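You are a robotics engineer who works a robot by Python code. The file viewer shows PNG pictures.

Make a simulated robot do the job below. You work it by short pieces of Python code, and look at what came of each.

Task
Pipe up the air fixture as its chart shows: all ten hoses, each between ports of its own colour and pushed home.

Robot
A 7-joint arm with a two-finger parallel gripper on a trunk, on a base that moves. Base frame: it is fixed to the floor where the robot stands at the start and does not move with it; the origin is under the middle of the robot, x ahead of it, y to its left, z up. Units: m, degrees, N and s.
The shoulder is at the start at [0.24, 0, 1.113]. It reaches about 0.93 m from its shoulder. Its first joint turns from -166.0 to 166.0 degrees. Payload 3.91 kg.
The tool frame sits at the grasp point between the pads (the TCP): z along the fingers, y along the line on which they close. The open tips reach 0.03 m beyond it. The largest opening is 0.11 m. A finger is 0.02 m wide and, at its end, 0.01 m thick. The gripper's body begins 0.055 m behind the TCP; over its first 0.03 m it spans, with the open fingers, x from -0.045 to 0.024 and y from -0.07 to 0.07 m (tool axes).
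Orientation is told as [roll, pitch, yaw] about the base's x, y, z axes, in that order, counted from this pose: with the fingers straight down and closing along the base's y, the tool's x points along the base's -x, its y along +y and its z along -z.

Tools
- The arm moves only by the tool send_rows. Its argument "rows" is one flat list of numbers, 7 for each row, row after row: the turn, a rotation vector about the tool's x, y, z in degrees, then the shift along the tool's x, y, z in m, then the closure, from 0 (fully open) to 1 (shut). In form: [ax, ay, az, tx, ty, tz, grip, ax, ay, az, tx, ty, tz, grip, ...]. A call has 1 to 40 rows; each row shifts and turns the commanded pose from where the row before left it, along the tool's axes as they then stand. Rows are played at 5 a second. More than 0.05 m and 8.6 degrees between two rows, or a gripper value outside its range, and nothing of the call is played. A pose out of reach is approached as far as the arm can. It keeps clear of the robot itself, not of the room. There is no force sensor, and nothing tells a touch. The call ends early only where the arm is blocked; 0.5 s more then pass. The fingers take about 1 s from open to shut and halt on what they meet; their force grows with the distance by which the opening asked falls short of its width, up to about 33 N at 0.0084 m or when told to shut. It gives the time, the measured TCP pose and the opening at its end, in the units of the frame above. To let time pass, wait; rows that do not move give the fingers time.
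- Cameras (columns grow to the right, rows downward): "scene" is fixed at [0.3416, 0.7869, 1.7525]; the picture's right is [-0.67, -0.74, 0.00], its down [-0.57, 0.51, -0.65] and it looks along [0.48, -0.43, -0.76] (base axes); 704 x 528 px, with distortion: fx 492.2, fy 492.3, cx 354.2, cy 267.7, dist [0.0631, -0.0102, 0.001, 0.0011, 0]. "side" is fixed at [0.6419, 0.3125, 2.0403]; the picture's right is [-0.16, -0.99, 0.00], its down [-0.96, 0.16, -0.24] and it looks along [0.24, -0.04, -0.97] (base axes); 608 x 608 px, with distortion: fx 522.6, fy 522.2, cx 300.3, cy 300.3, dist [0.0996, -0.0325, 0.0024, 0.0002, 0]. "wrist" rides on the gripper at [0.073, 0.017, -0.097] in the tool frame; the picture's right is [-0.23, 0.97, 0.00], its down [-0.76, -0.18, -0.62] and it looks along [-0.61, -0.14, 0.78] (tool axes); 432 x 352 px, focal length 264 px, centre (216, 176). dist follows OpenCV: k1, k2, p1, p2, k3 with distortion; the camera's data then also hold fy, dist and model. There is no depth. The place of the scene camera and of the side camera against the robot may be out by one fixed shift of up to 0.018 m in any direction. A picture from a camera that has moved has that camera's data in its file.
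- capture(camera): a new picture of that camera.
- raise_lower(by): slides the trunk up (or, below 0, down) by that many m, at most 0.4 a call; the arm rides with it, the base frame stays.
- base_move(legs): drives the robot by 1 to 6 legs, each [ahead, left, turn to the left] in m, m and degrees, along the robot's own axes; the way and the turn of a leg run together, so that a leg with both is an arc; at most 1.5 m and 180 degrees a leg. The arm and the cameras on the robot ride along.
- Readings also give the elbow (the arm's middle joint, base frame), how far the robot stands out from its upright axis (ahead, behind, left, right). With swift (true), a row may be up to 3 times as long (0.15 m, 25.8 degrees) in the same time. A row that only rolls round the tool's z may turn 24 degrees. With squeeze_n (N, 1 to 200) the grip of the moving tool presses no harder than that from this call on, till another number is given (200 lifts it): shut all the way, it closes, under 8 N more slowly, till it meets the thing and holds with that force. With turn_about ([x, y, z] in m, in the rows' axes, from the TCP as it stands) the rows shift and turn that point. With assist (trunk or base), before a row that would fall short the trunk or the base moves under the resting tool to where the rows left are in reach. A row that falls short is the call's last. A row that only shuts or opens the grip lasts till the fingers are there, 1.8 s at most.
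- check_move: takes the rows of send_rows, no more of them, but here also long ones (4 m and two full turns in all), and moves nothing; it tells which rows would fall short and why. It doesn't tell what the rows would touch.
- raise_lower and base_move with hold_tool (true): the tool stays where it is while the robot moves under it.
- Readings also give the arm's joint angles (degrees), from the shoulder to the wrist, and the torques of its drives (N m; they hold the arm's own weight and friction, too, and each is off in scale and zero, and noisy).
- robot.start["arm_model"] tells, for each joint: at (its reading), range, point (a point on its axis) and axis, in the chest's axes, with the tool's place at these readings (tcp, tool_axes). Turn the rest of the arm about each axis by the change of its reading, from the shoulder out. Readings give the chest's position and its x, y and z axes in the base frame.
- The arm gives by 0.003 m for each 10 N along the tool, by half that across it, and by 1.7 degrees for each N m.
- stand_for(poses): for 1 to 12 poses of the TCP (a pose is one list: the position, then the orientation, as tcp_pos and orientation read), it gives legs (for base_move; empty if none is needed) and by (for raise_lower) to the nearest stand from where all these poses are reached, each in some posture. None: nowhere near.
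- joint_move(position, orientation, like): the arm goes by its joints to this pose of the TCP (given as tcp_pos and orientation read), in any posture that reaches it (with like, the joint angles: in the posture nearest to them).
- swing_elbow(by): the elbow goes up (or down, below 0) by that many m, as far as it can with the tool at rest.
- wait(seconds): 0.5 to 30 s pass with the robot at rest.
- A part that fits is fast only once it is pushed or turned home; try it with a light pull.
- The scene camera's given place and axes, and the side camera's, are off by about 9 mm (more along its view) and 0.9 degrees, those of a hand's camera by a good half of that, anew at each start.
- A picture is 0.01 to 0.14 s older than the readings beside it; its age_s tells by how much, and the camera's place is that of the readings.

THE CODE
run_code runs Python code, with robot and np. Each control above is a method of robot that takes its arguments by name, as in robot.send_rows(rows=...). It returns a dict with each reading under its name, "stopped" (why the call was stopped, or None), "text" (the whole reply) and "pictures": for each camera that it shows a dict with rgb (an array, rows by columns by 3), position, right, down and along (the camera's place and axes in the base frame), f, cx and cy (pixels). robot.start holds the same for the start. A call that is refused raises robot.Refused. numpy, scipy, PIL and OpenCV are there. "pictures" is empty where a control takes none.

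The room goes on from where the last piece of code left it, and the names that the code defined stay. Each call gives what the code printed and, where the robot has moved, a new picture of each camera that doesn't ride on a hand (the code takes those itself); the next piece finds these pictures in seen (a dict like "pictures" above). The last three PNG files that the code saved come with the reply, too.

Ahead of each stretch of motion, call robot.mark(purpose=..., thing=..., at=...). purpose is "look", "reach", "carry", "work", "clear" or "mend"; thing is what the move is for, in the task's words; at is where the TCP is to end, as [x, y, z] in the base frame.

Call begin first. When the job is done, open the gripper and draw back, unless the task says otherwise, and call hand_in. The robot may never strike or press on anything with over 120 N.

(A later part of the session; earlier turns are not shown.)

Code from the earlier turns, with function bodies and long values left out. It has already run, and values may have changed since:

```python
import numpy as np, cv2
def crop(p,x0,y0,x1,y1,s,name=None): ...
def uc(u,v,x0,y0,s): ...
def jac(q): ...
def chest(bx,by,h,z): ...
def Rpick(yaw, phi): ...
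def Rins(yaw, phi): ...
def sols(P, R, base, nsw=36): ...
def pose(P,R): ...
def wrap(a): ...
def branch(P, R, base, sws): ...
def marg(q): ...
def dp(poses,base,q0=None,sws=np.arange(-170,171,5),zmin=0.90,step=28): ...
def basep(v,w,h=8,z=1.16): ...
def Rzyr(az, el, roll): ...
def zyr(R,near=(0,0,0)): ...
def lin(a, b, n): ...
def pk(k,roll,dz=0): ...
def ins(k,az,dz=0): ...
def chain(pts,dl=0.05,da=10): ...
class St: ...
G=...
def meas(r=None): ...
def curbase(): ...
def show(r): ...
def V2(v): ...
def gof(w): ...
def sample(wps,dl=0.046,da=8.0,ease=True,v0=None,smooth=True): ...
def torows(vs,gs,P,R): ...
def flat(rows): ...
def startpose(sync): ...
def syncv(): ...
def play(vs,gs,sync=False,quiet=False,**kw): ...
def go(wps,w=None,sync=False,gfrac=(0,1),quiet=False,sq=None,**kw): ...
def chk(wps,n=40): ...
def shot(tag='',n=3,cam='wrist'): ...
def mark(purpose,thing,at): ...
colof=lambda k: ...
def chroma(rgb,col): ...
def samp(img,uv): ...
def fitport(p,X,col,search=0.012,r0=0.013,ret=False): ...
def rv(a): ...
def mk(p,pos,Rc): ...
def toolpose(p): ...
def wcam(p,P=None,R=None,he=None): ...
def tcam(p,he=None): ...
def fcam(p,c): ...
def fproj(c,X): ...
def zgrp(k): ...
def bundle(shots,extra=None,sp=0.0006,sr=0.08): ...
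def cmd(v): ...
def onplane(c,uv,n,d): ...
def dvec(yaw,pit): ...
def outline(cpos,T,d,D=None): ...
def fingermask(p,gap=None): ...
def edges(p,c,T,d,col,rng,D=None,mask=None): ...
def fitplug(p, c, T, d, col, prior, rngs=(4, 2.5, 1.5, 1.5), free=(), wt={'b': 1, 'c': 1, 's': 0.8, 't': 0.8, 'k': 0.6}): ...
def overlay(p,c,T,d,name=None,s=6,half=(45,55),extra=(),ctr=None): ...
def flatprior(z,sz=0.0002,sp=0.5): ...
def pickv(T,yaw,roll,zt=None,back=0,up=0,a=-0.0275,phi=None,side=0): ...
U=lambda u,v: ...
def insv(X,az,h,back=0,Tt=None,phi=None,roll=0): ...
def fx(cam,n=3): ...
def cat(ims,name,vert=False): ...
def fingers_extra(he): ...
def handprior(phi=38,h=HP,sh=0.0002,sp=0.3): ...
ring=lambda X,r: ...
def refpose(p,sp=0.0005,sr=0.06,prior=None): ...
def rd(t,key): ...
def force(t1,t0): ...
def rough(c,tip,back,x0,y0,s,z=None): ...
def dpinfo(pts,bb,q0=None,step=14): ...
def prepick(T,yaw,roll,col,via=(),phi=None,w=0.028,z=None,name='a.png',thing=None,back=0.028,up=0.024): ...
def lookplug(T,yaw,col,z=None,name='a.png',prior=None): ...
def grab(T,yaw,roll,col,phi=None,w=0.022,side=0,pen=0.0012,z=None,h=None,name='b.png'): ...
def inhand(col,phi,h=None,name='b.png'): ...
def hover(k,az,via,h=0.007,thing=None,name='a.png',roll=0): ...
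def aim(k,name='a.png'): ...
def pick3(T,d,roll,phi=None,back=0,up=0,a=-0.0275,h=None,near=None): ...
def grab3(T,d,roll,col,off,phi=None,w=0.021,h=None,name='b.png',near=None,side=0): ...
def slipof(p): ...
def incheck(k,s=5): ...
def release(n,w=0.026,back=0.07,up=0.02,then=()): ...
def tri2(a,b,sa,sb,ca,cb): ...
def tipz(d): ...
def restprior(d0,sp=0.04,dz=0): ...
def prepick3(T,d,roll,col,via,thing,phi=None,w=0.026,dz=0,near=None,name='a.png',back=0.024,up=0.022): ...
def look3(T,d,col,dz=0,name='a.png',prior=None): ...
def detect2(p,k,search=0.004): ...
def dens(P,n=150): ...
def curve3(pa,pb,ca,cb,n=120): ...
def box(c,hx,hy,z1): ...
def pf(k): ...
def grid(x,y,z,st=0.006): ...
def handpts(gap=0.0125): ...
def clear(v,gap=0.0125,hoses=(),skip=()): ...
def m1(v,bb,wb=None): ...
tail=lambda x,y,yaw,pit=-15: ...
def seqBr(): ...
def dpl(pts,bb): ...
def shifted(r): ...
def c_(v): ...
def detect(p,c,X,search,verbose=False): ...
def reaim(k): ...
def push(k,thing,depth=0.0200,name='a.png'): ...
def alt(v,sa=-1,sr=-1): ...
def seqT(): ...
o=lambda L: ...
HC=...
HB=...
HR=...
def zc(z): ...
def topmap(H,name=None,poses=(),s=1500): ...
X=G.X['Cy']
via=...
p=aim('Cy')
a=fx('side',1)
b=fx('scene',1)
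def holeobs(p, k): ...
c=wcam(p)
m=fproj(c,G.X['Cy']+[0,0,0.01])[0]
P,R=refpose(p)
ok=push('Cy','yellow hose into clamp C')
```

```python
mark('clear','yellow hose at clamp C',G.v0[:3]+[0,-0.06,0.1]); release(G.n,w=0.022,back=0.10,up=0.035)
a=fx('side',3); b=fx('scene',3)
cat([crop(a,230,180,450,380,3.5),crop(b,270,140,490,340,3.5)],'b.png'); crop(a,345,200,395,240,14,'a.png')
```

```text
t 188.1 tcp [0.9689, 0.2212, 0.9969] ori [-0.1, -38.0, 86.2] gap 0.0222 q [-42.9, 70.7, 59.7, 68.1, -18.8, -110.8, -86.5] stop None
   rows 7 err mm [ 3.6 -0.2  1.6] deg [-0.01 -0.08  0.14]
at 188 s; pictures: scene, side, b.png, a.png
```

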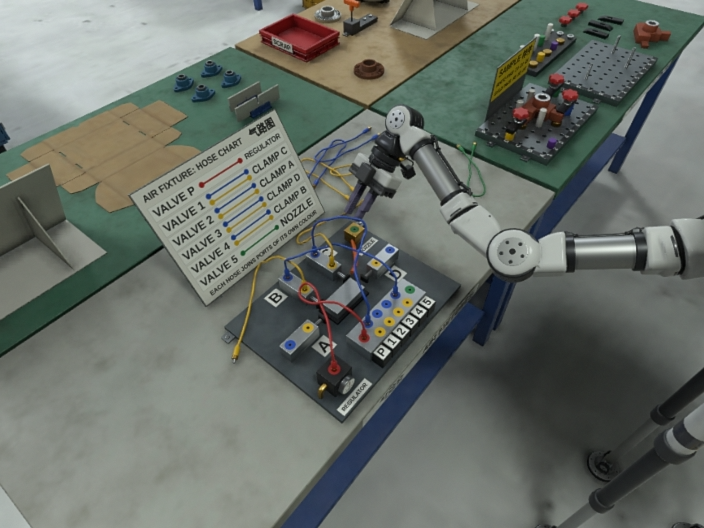

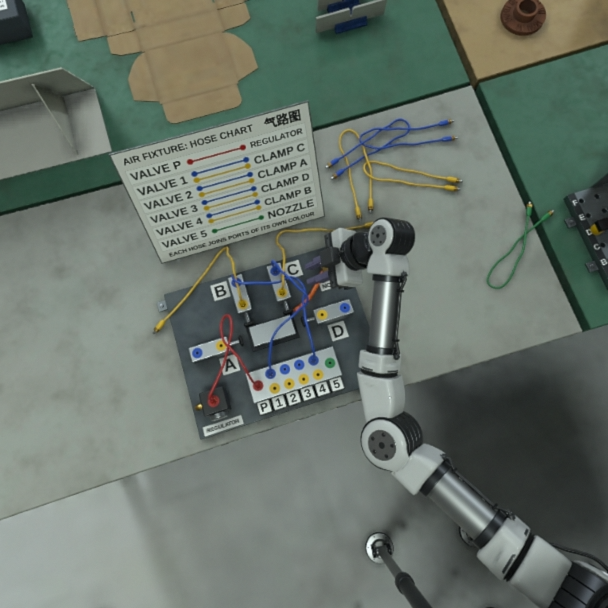

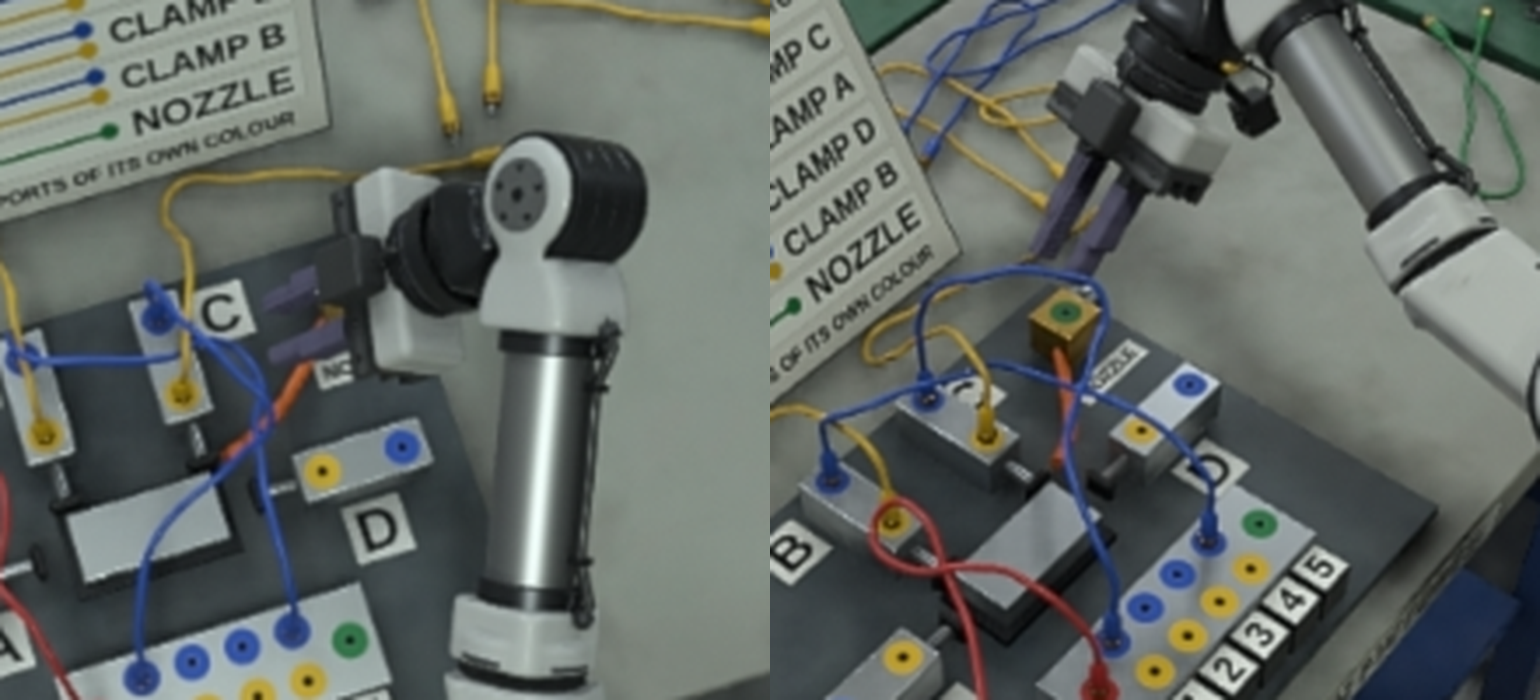

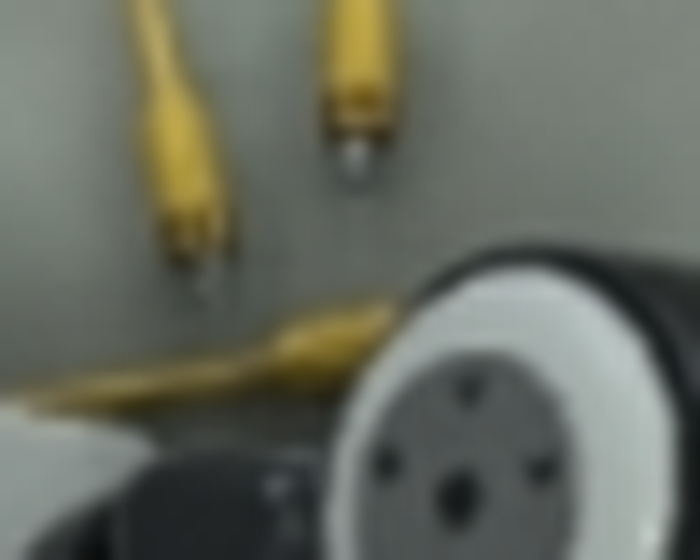

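```python
Tt_,yw=rough(a,(523,148),(465,157),230,180,3.5); print(Tt_,yw)
for ph in (38,43): print(clear(pickv(Tt_,yw,-180,phi=ph),0.02))
G.v=alt(G.v); b0=curbase()
for dx,dy in [(0.17,0.05),(0.19,0.05),(0.19,0.09),(0.21,0.05)]:
    bb=(b0[0]+dx,b0[1]+dy,b0[2],b0[3]); print(dx,dy,dpl([[0.93+dx,0.07+dy,1.02,yw,60,-180],pickv(Tt_,yw,-180,back=0.05,up=0.07,phi=41),pickv(Tt_,yw,-180,phi=41),pickv(Tt_,yw,-180,up=0.1,phi=41)],bb))
print(chk([[0.93,0.07,1.02,yw,60,-180]])[0])
```

```text
[1.129  0.0292 0.8058] -90.41614032125608
{'fing': '0 bench', 'body': '8 chart', 'cam': '99 box3', 'wrist': '39 chart'}
{'fing': '0 bench', 'body': '15 chart', 'cam': '108 box3', 'wrist': '46 chart'}
0.17 0.05 m 28 at 0/8 [-55, 95, 92, 68, 55, 84, 80]
0.19 0.05 m 28 at 0/8 [-55, 95, 92, 68, -125, -84, -100]
0.19 0.09 m 28 at 0/8 [-55, 95, 92, 68, -125, -84, -100]
0.21 0.05 m 28 at 0/8 [-55, 95, 92, 68, -125, -84, -100]
every row is in reach
at 188 s; pictures: scene, side
```

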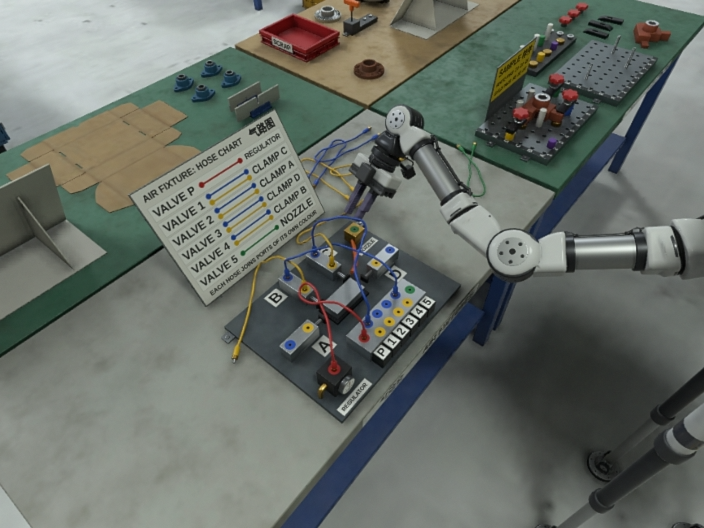

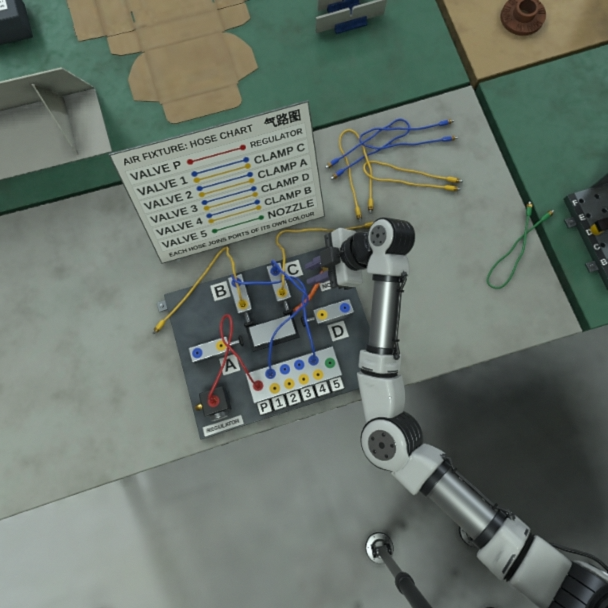

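```python
import inspect,glob
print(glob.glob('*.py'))
names=[k for k,v in list(globals().items()) if callable(v) and getattr(v,'__module__',None) in ('__main__',None) and hasattr(v,'__code__')]
print(names)
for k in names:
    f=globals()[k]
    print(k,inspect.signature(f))
print(vars(G).keys())
print(G.X)
a=fx('side',3); b=fx('scene',3)
from PIL import Image
Image.fromarray(np.clip(a['rgb'],0,255).astype(np.uint8)).resize((1216,1216),Image.LANCZOS).save('side.png')
Image.fromarray(np.clip(b['rgb'],0,255).astype(np.uint8)).resize((1408,1056),Image.LANCZOS).save('scene.png')
```

```text
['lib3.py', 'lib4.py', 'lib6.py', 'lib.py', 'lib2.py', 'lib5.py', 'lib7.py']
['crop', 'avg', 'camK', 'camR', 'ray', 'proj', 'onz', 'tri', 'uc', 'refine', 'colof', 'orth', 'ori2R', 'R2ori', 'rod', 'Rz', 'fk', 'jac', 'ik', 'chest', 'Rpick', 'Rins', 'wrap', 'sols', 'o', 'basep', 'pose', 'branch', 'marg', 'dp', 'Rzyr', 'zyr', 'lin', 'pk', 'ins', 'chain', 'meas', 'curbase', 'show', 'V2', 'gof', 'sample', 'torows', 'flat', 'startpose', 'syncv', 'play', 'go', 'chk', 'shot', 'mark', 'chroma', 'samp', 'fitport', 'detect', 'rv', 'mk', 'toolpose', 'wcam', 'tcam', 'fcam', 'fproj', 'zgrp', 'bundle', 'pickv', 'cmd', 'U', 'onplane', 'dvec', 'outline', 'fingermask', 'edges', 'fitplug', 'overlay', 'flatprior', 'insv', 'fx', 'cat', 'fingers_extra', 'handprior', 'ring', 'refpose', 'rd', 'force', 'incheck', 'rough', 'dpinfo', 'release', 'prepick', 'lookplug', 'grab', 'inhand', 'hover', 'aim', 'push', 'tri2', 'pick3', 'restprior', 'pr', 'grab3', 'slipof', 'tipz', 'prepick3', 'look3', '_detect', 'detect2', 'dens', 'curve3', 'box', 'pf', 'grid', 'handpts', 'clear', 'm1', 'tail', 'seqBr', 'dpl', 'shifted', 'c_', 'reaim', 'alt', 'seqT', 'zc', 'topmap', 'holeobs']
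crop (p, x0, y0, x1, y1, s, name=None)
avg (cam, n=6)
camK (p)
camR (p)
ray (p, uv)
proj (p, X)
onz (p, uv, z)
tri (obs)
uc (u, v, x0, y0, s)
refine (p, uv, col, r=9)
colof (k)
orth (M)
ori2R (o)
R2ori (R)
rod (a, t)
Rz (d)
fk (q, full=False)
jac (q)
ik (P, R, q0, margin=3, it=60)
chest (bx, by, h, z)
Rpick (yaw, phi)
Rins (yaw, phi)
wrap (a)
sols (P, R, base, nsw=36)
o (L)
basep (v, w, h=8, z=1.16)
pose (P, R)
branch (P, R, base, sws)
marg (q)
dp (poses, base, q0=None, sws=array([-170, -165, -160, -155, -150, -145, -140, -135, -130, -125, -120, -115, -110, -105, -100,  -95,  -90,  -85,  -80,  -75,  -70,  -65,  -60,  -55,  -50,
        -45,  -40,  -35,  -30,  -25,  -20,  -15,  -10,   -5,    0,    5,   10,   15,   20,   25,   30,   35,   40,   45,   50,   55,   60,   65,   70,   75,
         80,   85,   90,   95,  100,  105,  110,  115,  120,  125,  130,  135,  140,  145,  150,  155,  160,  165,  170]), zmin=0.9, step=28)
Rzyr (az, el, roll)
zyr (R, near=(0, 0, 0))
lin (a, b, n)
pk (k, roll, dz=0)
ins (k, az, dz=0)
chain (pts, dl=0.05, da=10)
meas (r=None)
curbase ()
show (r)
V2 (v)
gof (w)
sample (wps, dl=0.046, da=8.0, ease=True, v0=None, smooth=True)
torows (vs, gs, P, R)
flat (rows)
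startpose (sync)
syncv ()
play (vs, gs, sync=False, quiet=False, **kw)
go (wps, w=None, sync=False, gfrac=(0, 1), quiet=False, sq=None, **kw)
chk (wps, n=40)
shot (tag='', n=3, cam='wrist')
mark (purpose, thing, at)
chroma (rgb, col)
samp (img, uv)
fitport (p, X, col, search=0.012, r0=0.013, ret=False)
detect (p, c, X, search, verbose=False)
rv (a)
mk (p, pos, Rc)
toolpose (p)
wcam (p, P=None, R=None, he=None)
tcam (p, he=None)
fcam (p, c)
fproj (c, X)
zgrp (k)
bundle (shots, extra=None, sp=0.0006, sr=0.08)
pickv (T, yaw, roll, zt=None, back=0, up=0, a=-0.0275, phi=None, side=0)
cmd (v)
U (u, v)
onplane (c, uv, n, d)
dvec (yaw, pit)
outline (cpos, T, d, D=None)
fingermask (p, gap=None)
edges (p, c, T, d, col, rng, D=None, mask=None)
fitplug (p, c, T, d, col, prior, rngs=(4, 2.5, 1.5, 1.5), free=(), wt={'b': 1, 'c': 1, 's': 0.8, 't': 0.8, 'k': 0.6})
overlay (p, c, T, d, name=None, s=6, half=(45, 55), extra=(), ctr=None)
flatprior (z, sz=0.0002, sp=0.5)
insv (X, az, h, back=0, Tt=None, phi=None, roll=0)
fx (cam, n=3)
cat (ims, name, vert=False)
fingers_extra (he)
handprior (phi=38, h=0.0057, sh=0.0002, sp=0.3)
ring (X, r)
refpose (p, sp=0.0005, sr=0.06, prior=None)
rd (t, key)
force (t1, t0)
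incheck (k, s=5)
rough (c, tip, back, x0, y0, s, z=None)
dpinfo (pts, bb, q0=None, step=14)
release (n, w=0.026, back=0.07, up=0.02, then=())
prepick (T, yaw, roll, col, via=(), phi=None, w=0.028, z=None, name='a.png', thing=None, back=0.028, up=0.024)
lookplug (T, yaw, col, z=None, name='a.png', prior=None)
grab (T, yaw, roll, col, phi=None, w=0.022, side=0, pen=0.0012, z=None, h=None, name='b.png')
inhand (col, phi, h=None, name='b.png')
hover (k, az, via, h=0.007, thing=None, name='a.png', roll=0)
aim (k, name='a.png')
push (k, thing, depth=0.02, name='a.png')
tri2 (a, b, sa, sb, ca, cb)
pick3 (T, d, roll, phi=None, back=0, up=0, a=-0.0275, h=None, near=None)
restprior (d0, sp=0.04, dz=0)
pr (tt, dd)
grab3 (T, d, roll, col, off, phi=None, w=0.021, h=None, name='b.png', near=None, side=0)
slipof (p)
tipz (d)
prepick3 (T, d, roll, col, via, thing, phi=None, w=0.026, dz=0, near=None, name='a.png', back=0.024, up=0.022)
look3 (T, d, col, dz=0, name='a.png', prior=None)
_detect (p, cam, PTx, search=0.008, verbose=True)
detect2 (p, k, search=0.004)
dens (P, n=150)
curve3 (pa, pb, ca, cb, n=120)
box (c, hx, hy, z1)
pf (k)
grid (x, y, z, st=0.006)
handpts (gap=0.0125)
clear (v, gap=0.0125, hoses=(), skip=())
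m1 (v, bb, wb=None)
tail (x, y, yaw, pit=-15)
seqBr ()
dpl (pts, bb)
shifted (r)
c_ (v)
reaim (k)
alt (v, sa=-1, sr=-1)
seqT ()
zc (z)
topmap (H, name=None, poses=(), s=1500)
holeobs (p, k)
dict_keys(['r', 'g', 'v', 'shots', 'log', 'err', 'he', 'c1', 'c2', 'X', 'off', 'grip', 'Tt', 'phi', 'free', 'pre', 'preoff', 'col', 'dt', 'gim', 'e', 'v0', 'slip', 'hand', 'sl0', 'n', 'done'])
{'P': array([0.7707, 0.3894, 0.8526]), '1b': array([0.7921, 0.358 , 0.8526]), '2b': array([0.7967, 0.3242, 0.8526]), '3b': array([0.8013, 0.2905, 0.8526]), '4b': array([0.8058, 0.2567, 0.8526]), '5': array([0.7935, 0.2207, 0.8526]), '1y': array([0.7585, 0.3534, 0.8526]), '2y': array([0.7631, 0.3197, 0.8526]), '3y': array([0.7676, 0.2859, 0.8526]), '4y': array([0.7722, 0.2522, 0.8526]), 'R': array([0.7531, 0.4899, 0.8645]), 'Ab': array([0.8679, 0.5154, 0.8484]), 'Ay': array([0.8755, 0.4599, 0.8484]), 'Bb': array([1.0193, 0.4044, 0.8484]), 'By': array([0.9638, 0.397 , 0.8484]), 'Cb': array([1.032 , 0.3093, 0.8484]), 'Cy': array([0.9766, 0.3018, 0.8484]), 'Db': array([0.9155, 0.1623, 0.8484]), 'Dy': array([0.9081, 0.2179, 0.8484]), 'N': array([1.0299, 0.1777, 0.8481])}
at 188 s; pictures: side.png, scene.png
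```

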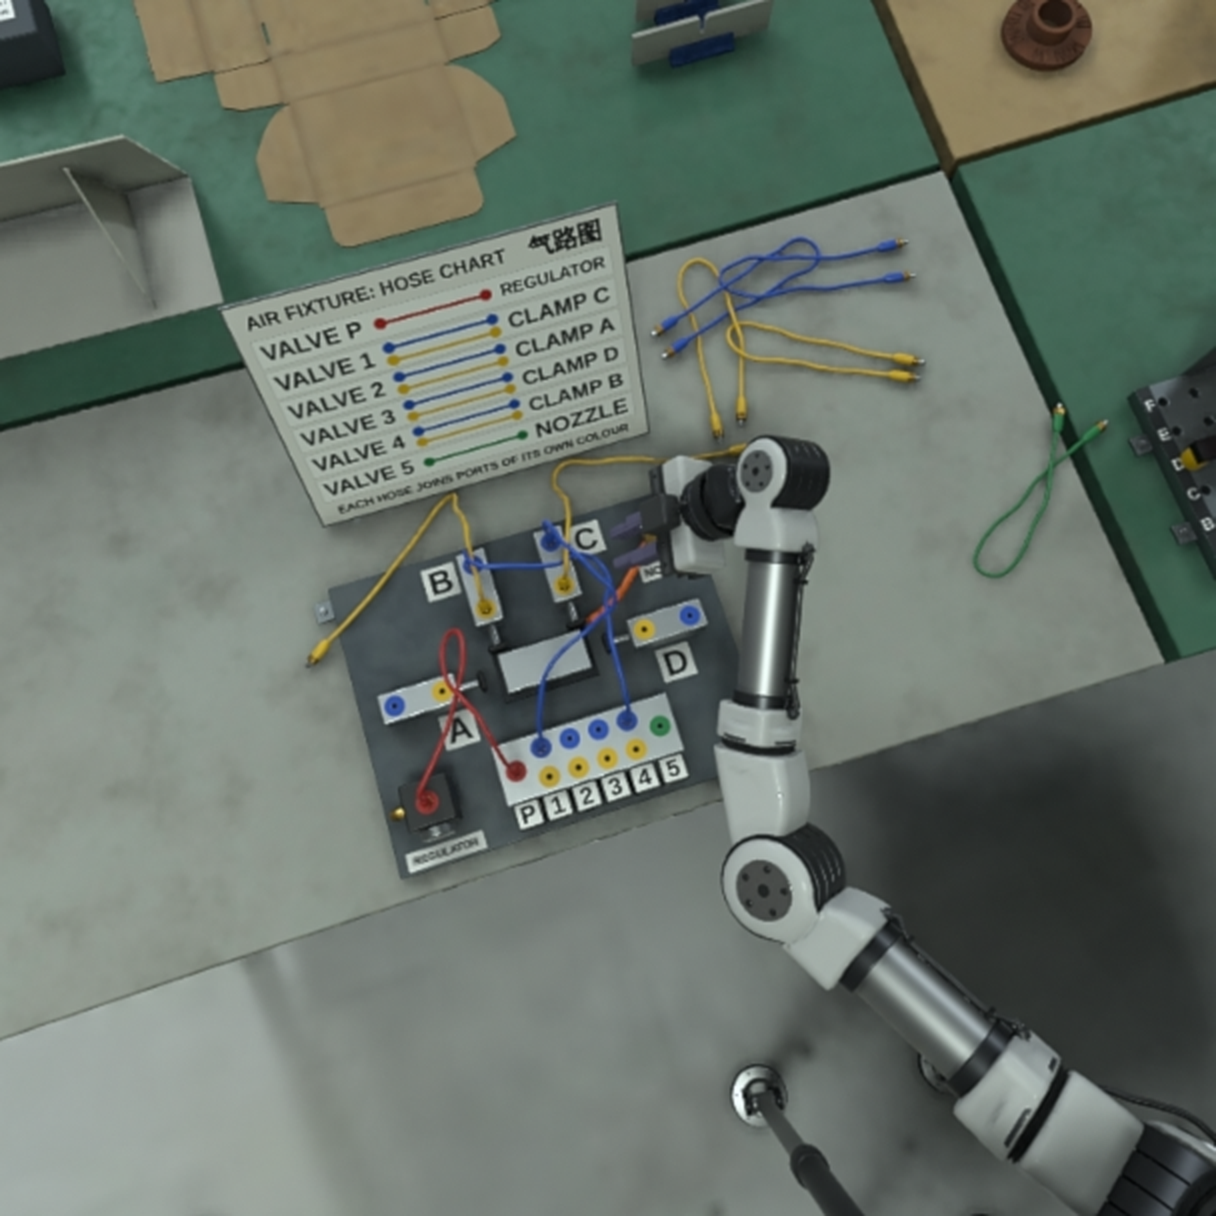

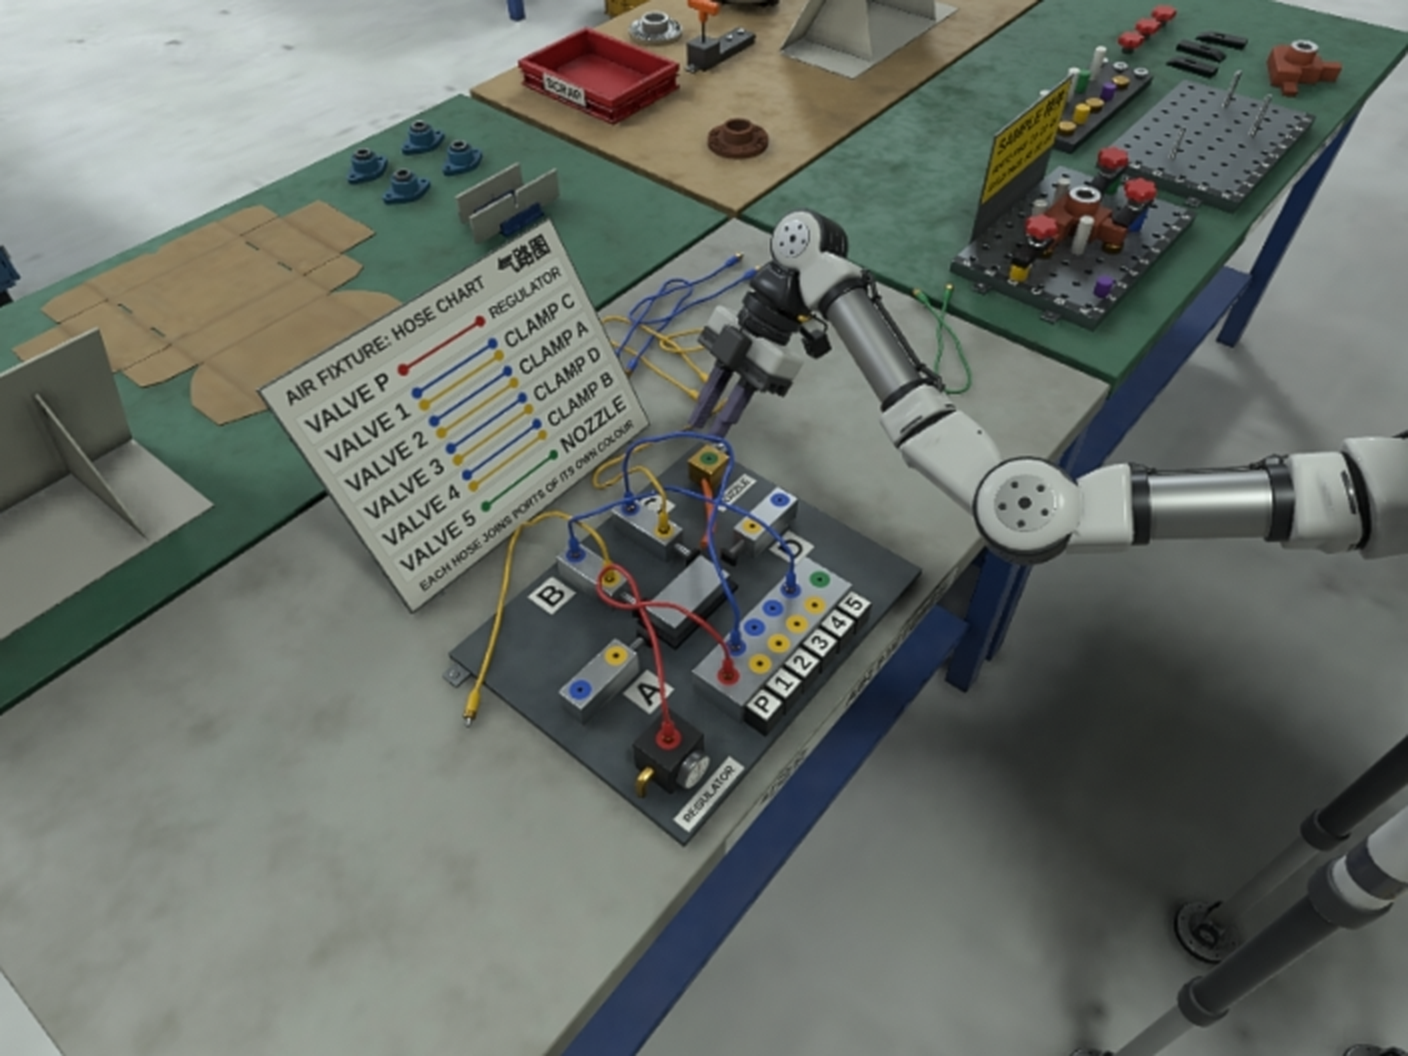

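```python
mark('reach','yellow hose from clamp C, free end',pickv(Tt_,yw,-180,phi=42))
ok=go([[0.93,0.07,1.02,yw,60,-180]],w=0.028)
print(ok)
if ok:
    shifted(robot.base_move(legs=[[0.17,0.05,0]]))
    v=cmd(pickv(Tt_,yw,-180,back=0.028,up=0.024,phi=42)); v1=v.copy(); v1[:3]+=[0,0.02,0.045]
    print(G.v,v); print(chk([v1,v,cmd(pickv(Tt_,yw,-180,phi=42))])[0])
    for vv in (v1,v,pickv(Tt_,yw,-180,phi=42)): print(clear(vv,0.028))
```

```text
t 190.9 tcp [0.9343, 0.0695, 1.0215] ori [-0.1, 30.0, 89.7] gap 0.0284 q [-47.7, 71.1, 52.6, 68.0, -87.2, -108.2, -107.4] stop None
   rows 10 err mm [ 4.3 -0.5  1.5] deg [-0.   -0.09  0.17]
True
t 192.9 tcp [1.1047, 0.1197, 1.0218] ori [-0.1, 30.0, 89.7] gap 0.0284 q [-47.7, 71.2, 52.6, 68.0, -87.2, -108.2, -107.3] stop None
[0.272, -0.0123, 0.3] [0.4131, -0.0128, 1.1663] [-0.68, 0.002]
[   1.1027    0.1197    1.0208  -90.1      59.9998 -179.8268] [   1.1276    0.1007    0.8511  -90.4161   42.     -180.    ]
every row is in reach
{'fing': '61 box9', 'body': '36 chart', 'cam': '142 chart', 'wrist': '76 chart'}
{'fing': '23 bench', 'body': '14 chart', 'cam': '112 box3', 'wrist': '55 chart'}
{'fing': '0 bench', 'body': '13 chart', 'cam': '106 box3', 'wrist': '45 chart'}
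at 193 s; pictures: scene, side
```

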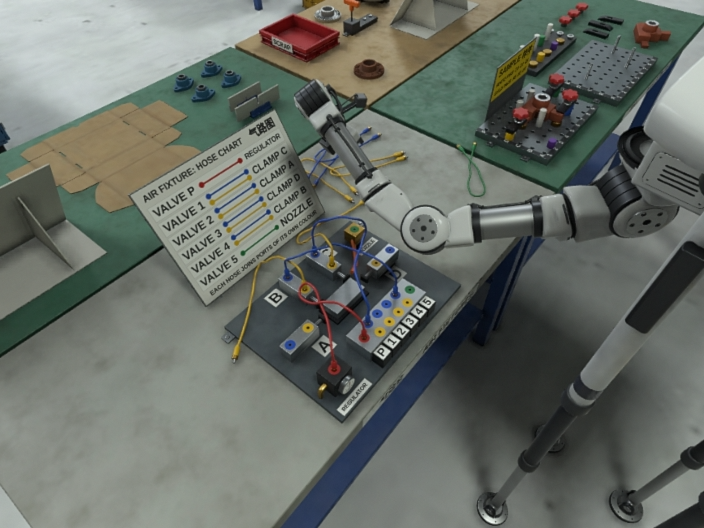

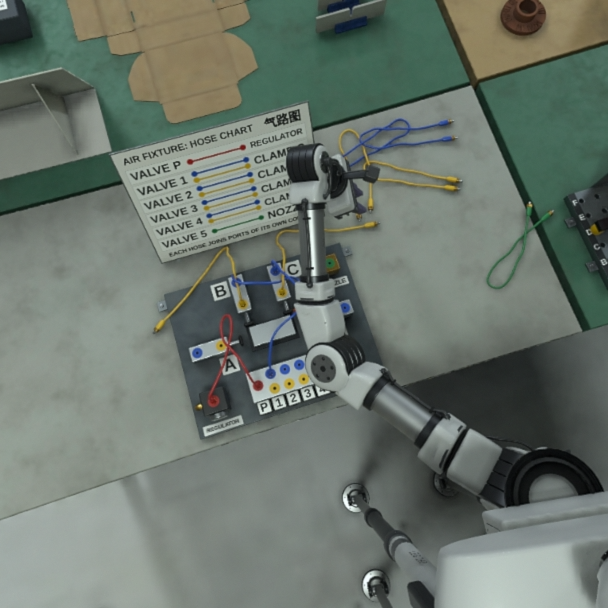

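```python
print({k:v for k,v in G.r.items() if 'elbow' in k})
res=prepick(Tt_,yw,-180,'y',phi=42,thing='yellow hose from clamp C, free end',w=0.026)
print(res,{k:v for k,v in G.r.items() if 'elbow' in k})
```

```text
{'elbow': [0.769, 0.2266, 1.071]}
t 194.5 tcp [1.1285, 0.1007, 0.8504] ori [0.1, 48.1, 89.5] gap 0.0265 q [-41.4, 61.3, 54.9, 44.1, -93.7, -96.0, -85.2] stop None
   rows 6 err mm [ 0.9  0.  -0.5] deg [-0.1   0.07 -0.16]
plug [1.1245 0.0284 0.8058] yaw -88.3 {'b': (18, -0.04), 'c': (4, 0.2), 's': (8, -0.12), 't': (8, 0.03), 'k': (7, 0.15)} | free fit z 0.8050 pitch 0.4 | pose-cmd [ 1.5 -0.4  0.3]
(array([1.1245, 0.0284, 0.8058]), -88.3151450775095) {'elbow': [0.7785, 0.1826, 1.0111]}
at 195 s; pictures: scene, side, a.png
```

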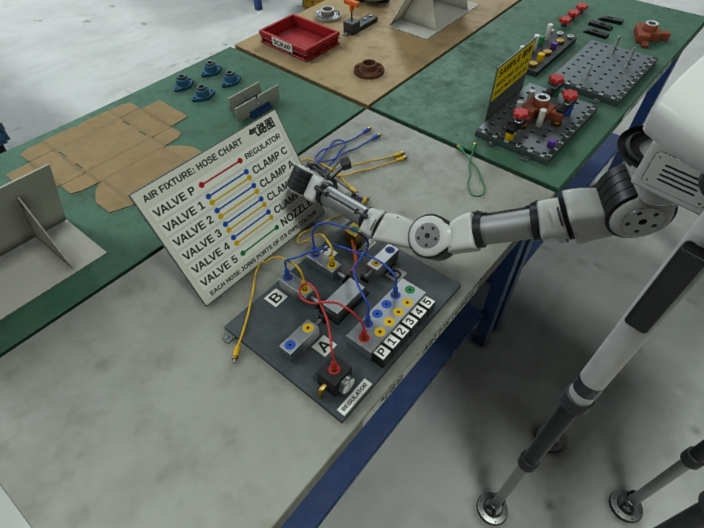

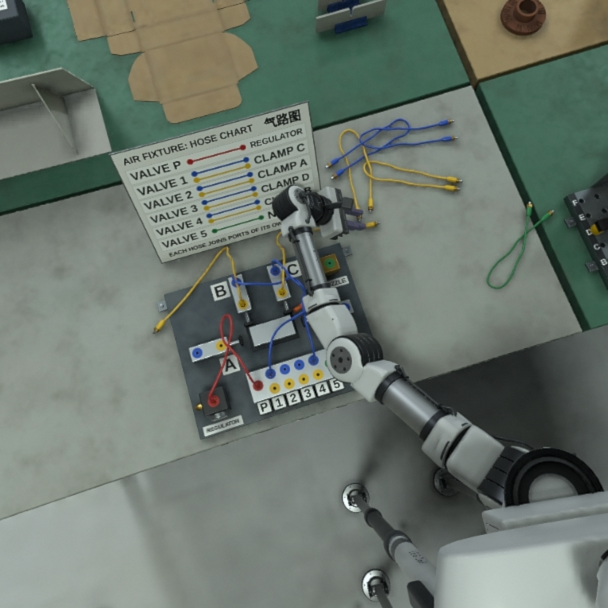

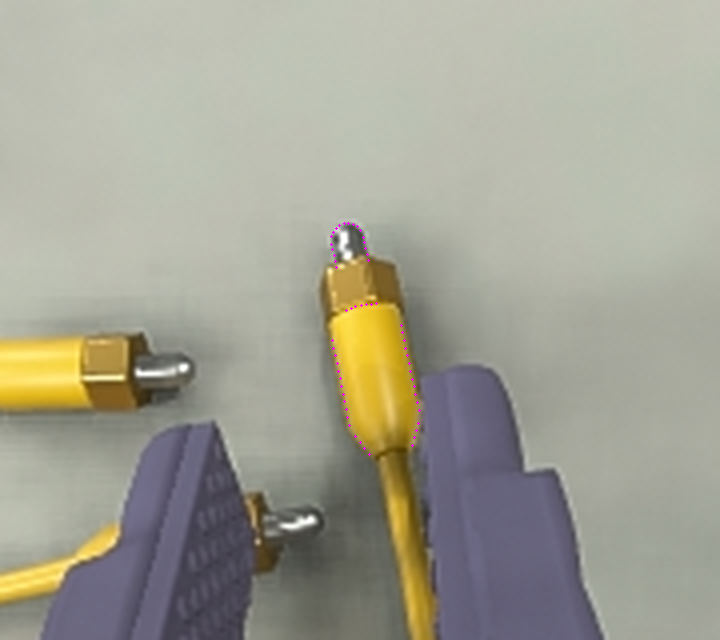

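```python
T,yaw=res
ok=grab(T,yaw,-180,'y',phi=42,w=0.021); print(ok)
print(G.v, G.r['elbow'])
```

```text
t 196.4 tcp [1.1235, 0.0712, 0.8272] ori [0.1, 47.9, 91.7] gap 0.0125 q [-43.2, 56.2, 55.5, 51.7, -91.2, -92.0, -90.1] stop None
   rows 6 err mm [ 1.7 -1.1  1.1] deg [ 0.1   0.07 -0.06]
in hand [13.1541 -0.2693 47.8443] a 28.4 dy -0.007 {'b': (0, None), 'c': (4, -0.01), 's': (10, 0.06), 't': (8, 0.11), 'k': (2, -0.56)} gap 0.0125 pose-cmd [ 1.5 -1.   2.3] corner z 0.8005
True
[   1.1218    0.0723    0.8261  -88.3151   42.     -180.    ] [0.759, 0.1791, 0.9807]
at 196 s; pictures: scene, side, b.png
```

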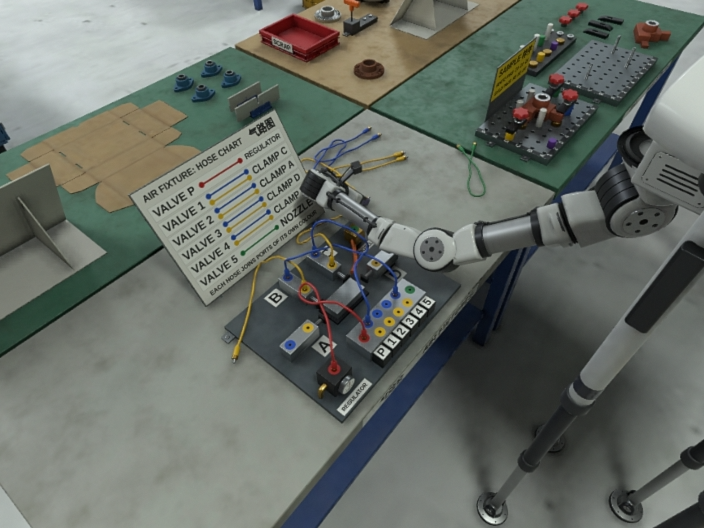

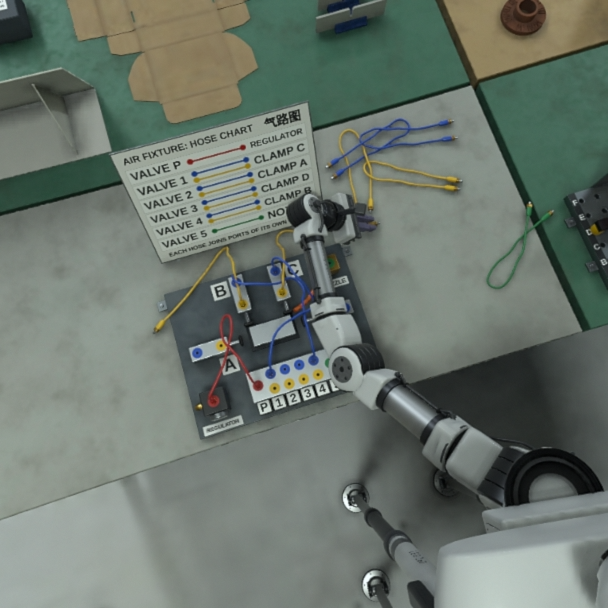

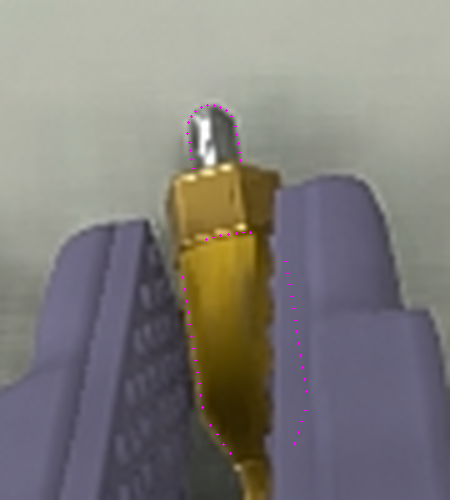

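```python
w1=[[1.115,0.08,0.90,-88,42,-180],[1.06,0.12,1.03,-60,48,-140],[1.02,0.16,1.07,-15,50,-60]]
print(chk(w1)[0])
print(curbase())
for bx,by in [(0.06,-0.06),(0.08,-0.06),(0.06,0.0),(0.04,0.03),(0.08,-0.1)]:
    bb=chest(bx,by,0.3,1.164)
    dx=bx-0.272; dy=by+0.012
    s=np.array(w1[-1])+[dx,dy,0,0,0,0]
    for az in (12,20,28):
        print(bx,by,az,dpl([s,[0.73,0.25,1.04,az-5,48,-15],insv(G.X['1y'],az,0.03),insv(G.X['1y'],az,-0.02)],bb))
for az in (5,12,20,28): print(az,clear(insv(G.X['1y'],az,-0.011),hoses=[HB,HC,HR]))
print([k for k in G.r.keys()])
print({k:v for k,v in G.r.items() if 'stands' in k or 'out' in k})
```

```text
every row is in reach
(0.2724, -0.0122, 0.3, np.float64(1.1656))
Traceback (most recent call last):
  File "code96", line 9, in <module>
    print(bx,by,az,dpl([s,[0.73,0.25,1.04,az-5,48,-15],insv(G.X['1y'],az,0.03),insv(G.X['1y'],az,-0.02)],bb))
                   ~~~^^^^^^^^^^^^^^^^^^^^^^^^^^^^^^^^^^^^^^^^^^^^^^^^^^^^^^^^^^^^^^^^^^^^^^^^^^^^^^^^^^^^^^
  File "code60", line 3, in dpl
    ps=chain(pts); m,path=dp(ps,bb,sws=np.arange(-170,1,5))
                          ~~^^^^^^^^^^^^^^^^^^^^^^^^^^^^^^^
TypeError: chest() missing 2 required positional arguments: 'h' and 'z'
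at 196 s; pictures: scene, side
```

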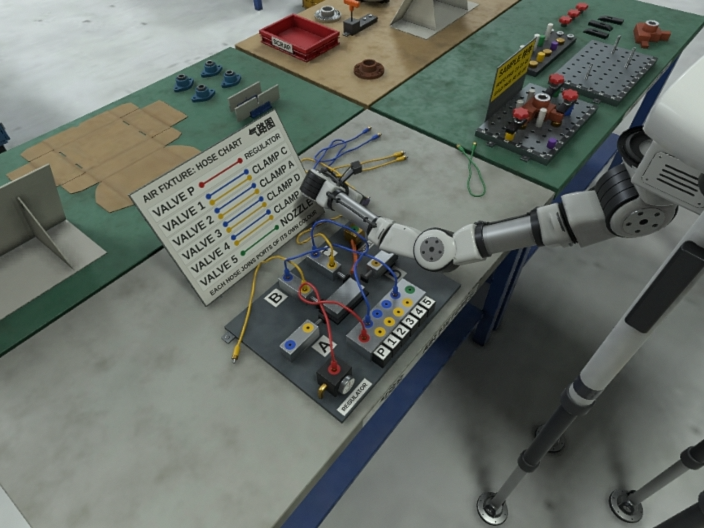

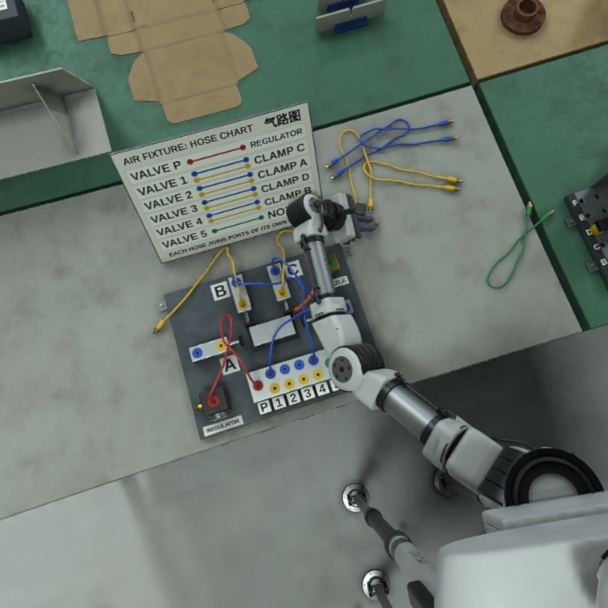

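```python
for bx,by in [(0.06,-0.06),(0.08,-0.06),(0.06,0.0),(0.04,0.03),(0.08,-0.1)]:
    bb=(bx,by,0.3,1.164)
    dx=bx-0.272; dy=by+0.012
    s=np.array(w1[-1])+[dx,dy,0,0,0,0]
    for az in (12,20,28):
        print(bx,by,az,dpl([s,np.array([0.73,0.25,1.04,az-5,48,-15]),insv(G.X['1y'],az,0.03),insv(G.X['1y'],az,-0.02)],bb))
for az in (5,12,20,28): print(az,clear(insv(G.X['1y'],az,-0.011),hoses=[HB,HC,HR]))
print([k for k in G.r.keys()])
print({k:v for k,v in G.r.items() if 'stands' in k or 'out' in k})
```

```text
0.06 -0.06 12 m 42 at 5/12 [-102, 75, 76, 121, -68, -70, -37]
0.06 -0.06 20 m 42 at 5/11 [-102, 79, 79, 123, -63, -70, -50]
0.06 -0.06 28 m 41 at 5/11 [-101, 83, 82, 124, -59, -71, -63]
0.08 -0.06 12 m 42 at 5/12 [-106, 74, 77, 124, -69, -70, -37]
0.08 -0.06 20 m 42 at 5/11 [-105, 79, 79, 126, -64, -70, -50]
0.08 -0.06 28 m 39 at 5/11 [-104, 83, 82, 127, -59, -71, -62]
0.06 0.0 12 m 37 at 5/12 [-101, 83, 82, 129, -66, -66, -51]
0.06 0.0 20 m 34 at 5/11 [-100, 87, 84, 130, -61, -67, -64]
0.06 0.0 28 m 32 at 5/11 [-98, 92, 86, 131, -58, -69, -77]
0.04 0.03 12 m 36 at 5/12 [-96, 87, 84, 129, -64, -64, -59]
0.04 0.03 20 m 34 at 5/11 [-94, 87, 84, 130, -59, -70, -70]
0.04 0.03 28 m 33 at 5/11 [-92, 87, 84, 131, -55, -77, -79]
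0.08 -0.1 12 m 42 at 3/12 [-98, 76, 75, 119, -74, -70, -49]
0.08 -0.1 20 m 42 at 4/11 [-102, 75, 76, 121, -67, -72, -48]
0.08 -0.1 28 m 42 at 4/11 [-102, 79, 78, 122, -64, -71, -59]
5 {'fing': '4 box0 h0:95 h1:39 h2:22', 'body': '51 box1 h0:98 h1:84 h2:65', 'cam': '82 bench h0:199 h1:165 h2:142', 'wrist': '120 box1 h0:176 h1:157 h2:139'}
12 {'fing': '4 box0 h0:95 h1:37 h2:23', 'body': '51 box1 h0:89 h1:83 h2:69', 'cam': '82 bench h0:191 h1:165 h2:147', 'wrist': '119 box1 h0:168 h1:156 h2:143'}
20 {'fing': '4 box0 h0:92 h1:34 h2:24', 'body': '50 box1 h0:80 h1:82 h2:72', 'cam': '82 bench h0:180 h1:164 h2:151', 'wrist': '115 box1 h0:158 h1:155 h2:146'}
28 {'fing': '4 box0 h0:90 h1:32 h2:26', 'body': '50 box1 h0:71 h1:80 h2:76', 'cam': '82 bench h0:169 h1:163 h2:155', 'wrist': '110 box1 h0:148 h1:153 h2:149'}
['stopped', 'text', 'time_s', 'tcp_pos', 'orientation', 'finger_gap', 'joint angles', 'joint torques', 'elbow', "joints allow a turn about the tool's z of", 'trunk travel left (down, up)', 'robot x, y, heading', 'stands out', 'chest position', 'chest axes', 'pictures']
{"joints allow a turn about the tool's z of": [260.0, -80.0], 'stands out': [0.904, 0.34, 0.34, 0.34]}
at 196 s; pictures: none, as the robot has not moved
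```

```python
mark('carry','yellow hose from clamp C to valve 1',insv(G.X['1y'],16,-0.01))
w1=[[1.115,0.08,0.90,-88,42,-180],[1.06,0.13,1.02,-60,48,-140],[1.02,0.19,1.06,-15,50,-60]]
if go(w1):
    shifted(robot.base_move(legs=[[-0.2,-0.045,0]]))
    print(chk([[0.74,0.26,1.02,11,48,-15],cmd(insv(G.X['1y'],16,0.03)),cmd(insv(G.X['1y'],16,-0.022))])[0])
a=fx('side',2); b=fx('scene',2)
cat([crop(a,200,220,400,420,4),crop(b,260,170,460,370,4)],'a.png')
```

```text
t 199.7 tcp [1.024, 0.1893, 1.0631] ori [-35.7, -18.8, 50.9] gap 0.0125 q [-76.9, 60.3, 57.6, 113.9, -66.4, -89.1, -64.4] stop None
   rows 14 err mm [ 4.  -0.7  3.1] deg [ 0.22  0.19 -0.14]
t 201.6 tcp [0.8189, 0.1472, 1.063] ori [-35.8, -18.7, 51.2] gap 0.0125 q [-76.9, 60.3, 57.6, 114.0, -66.4, -89.1, -64.5] stop None
[0.0753, -0.0568, 0.3] [0.2106, -0.0568, 1.1648] [-0.68, 0.003]
every row is in reach
at 202 s; pictures: scene, side, a.png
```

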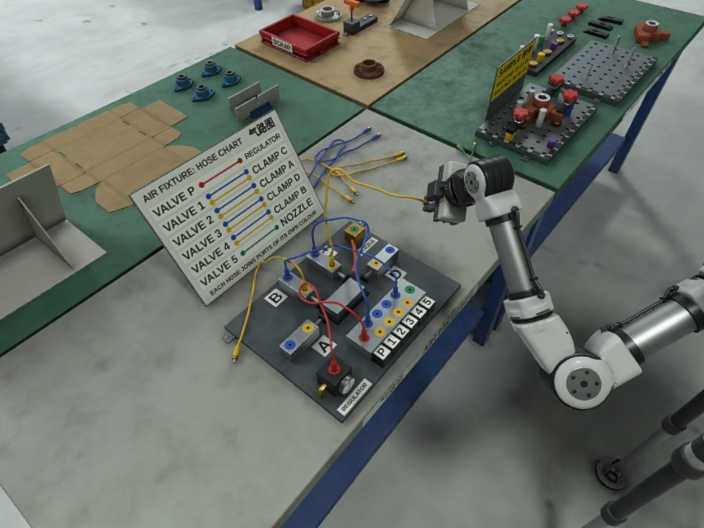

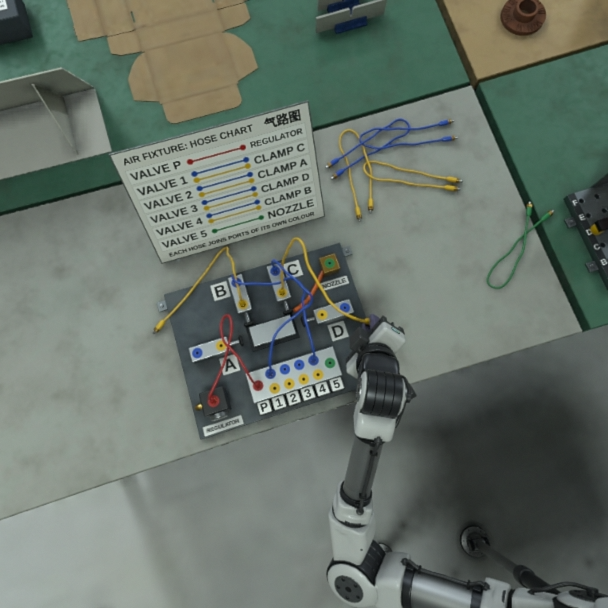

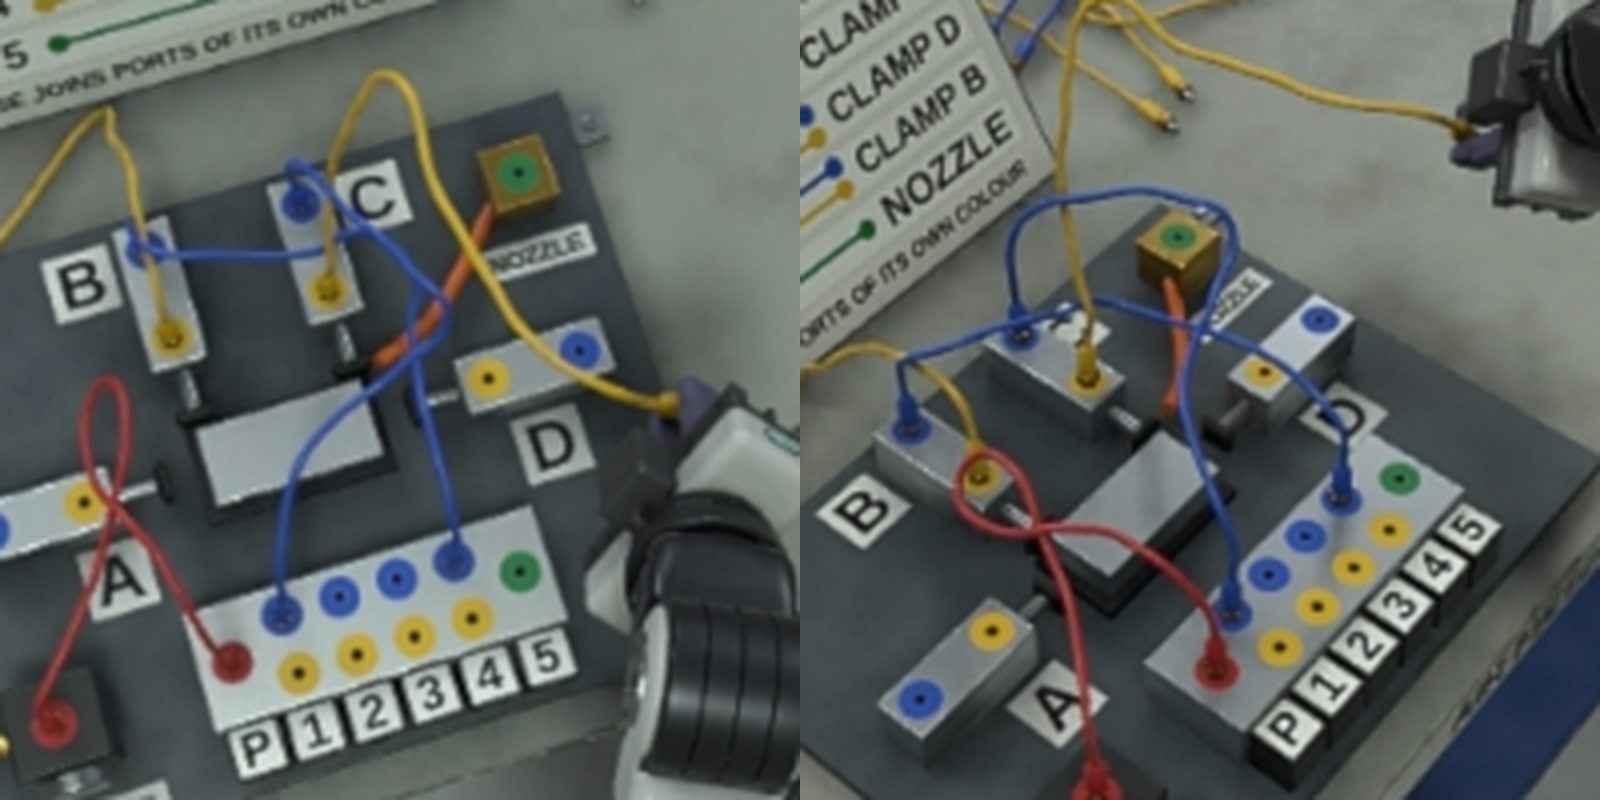

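```python
p=hover('1y',16,[[0.75,0.28,1.02,11,48,-15]],h=0.009)
```

```text
t 203.8 tcp [0.7377, 0.3478, 0.9052] ori [0.3, -42.2, 15.8] gap 0.0125 q [-104.3, 51.5, 76.9, 107.6, -49.2, -69.2, -7.4] stop None
   rows 8 err mm [2.7 0.2 0.3] deg [ 0.27 -0.13  0.  ]
seen {'2b': (71, np.float64(11.63)), '3b': (71, np.float64(11.8)), '1y': (72, np.float64(11.87)), '2y': (72, np.float64(11.86)), '3y': (72, np.float64(11.93))} pose corr [ 0.3 -0.1 -0.2] pose-cmd [3.  0.1 0.6]
tip-port mm [1.09 0.28 8.6 ] slip [-0.2   0.04 -0.64] {'b': (0, None), 'c': (2, 0.04), 's': (2, 0.26), 't': (9, -0.26), 'k': (6, 0.47)}
at 204 s; pictures: scene, side, a.png
```

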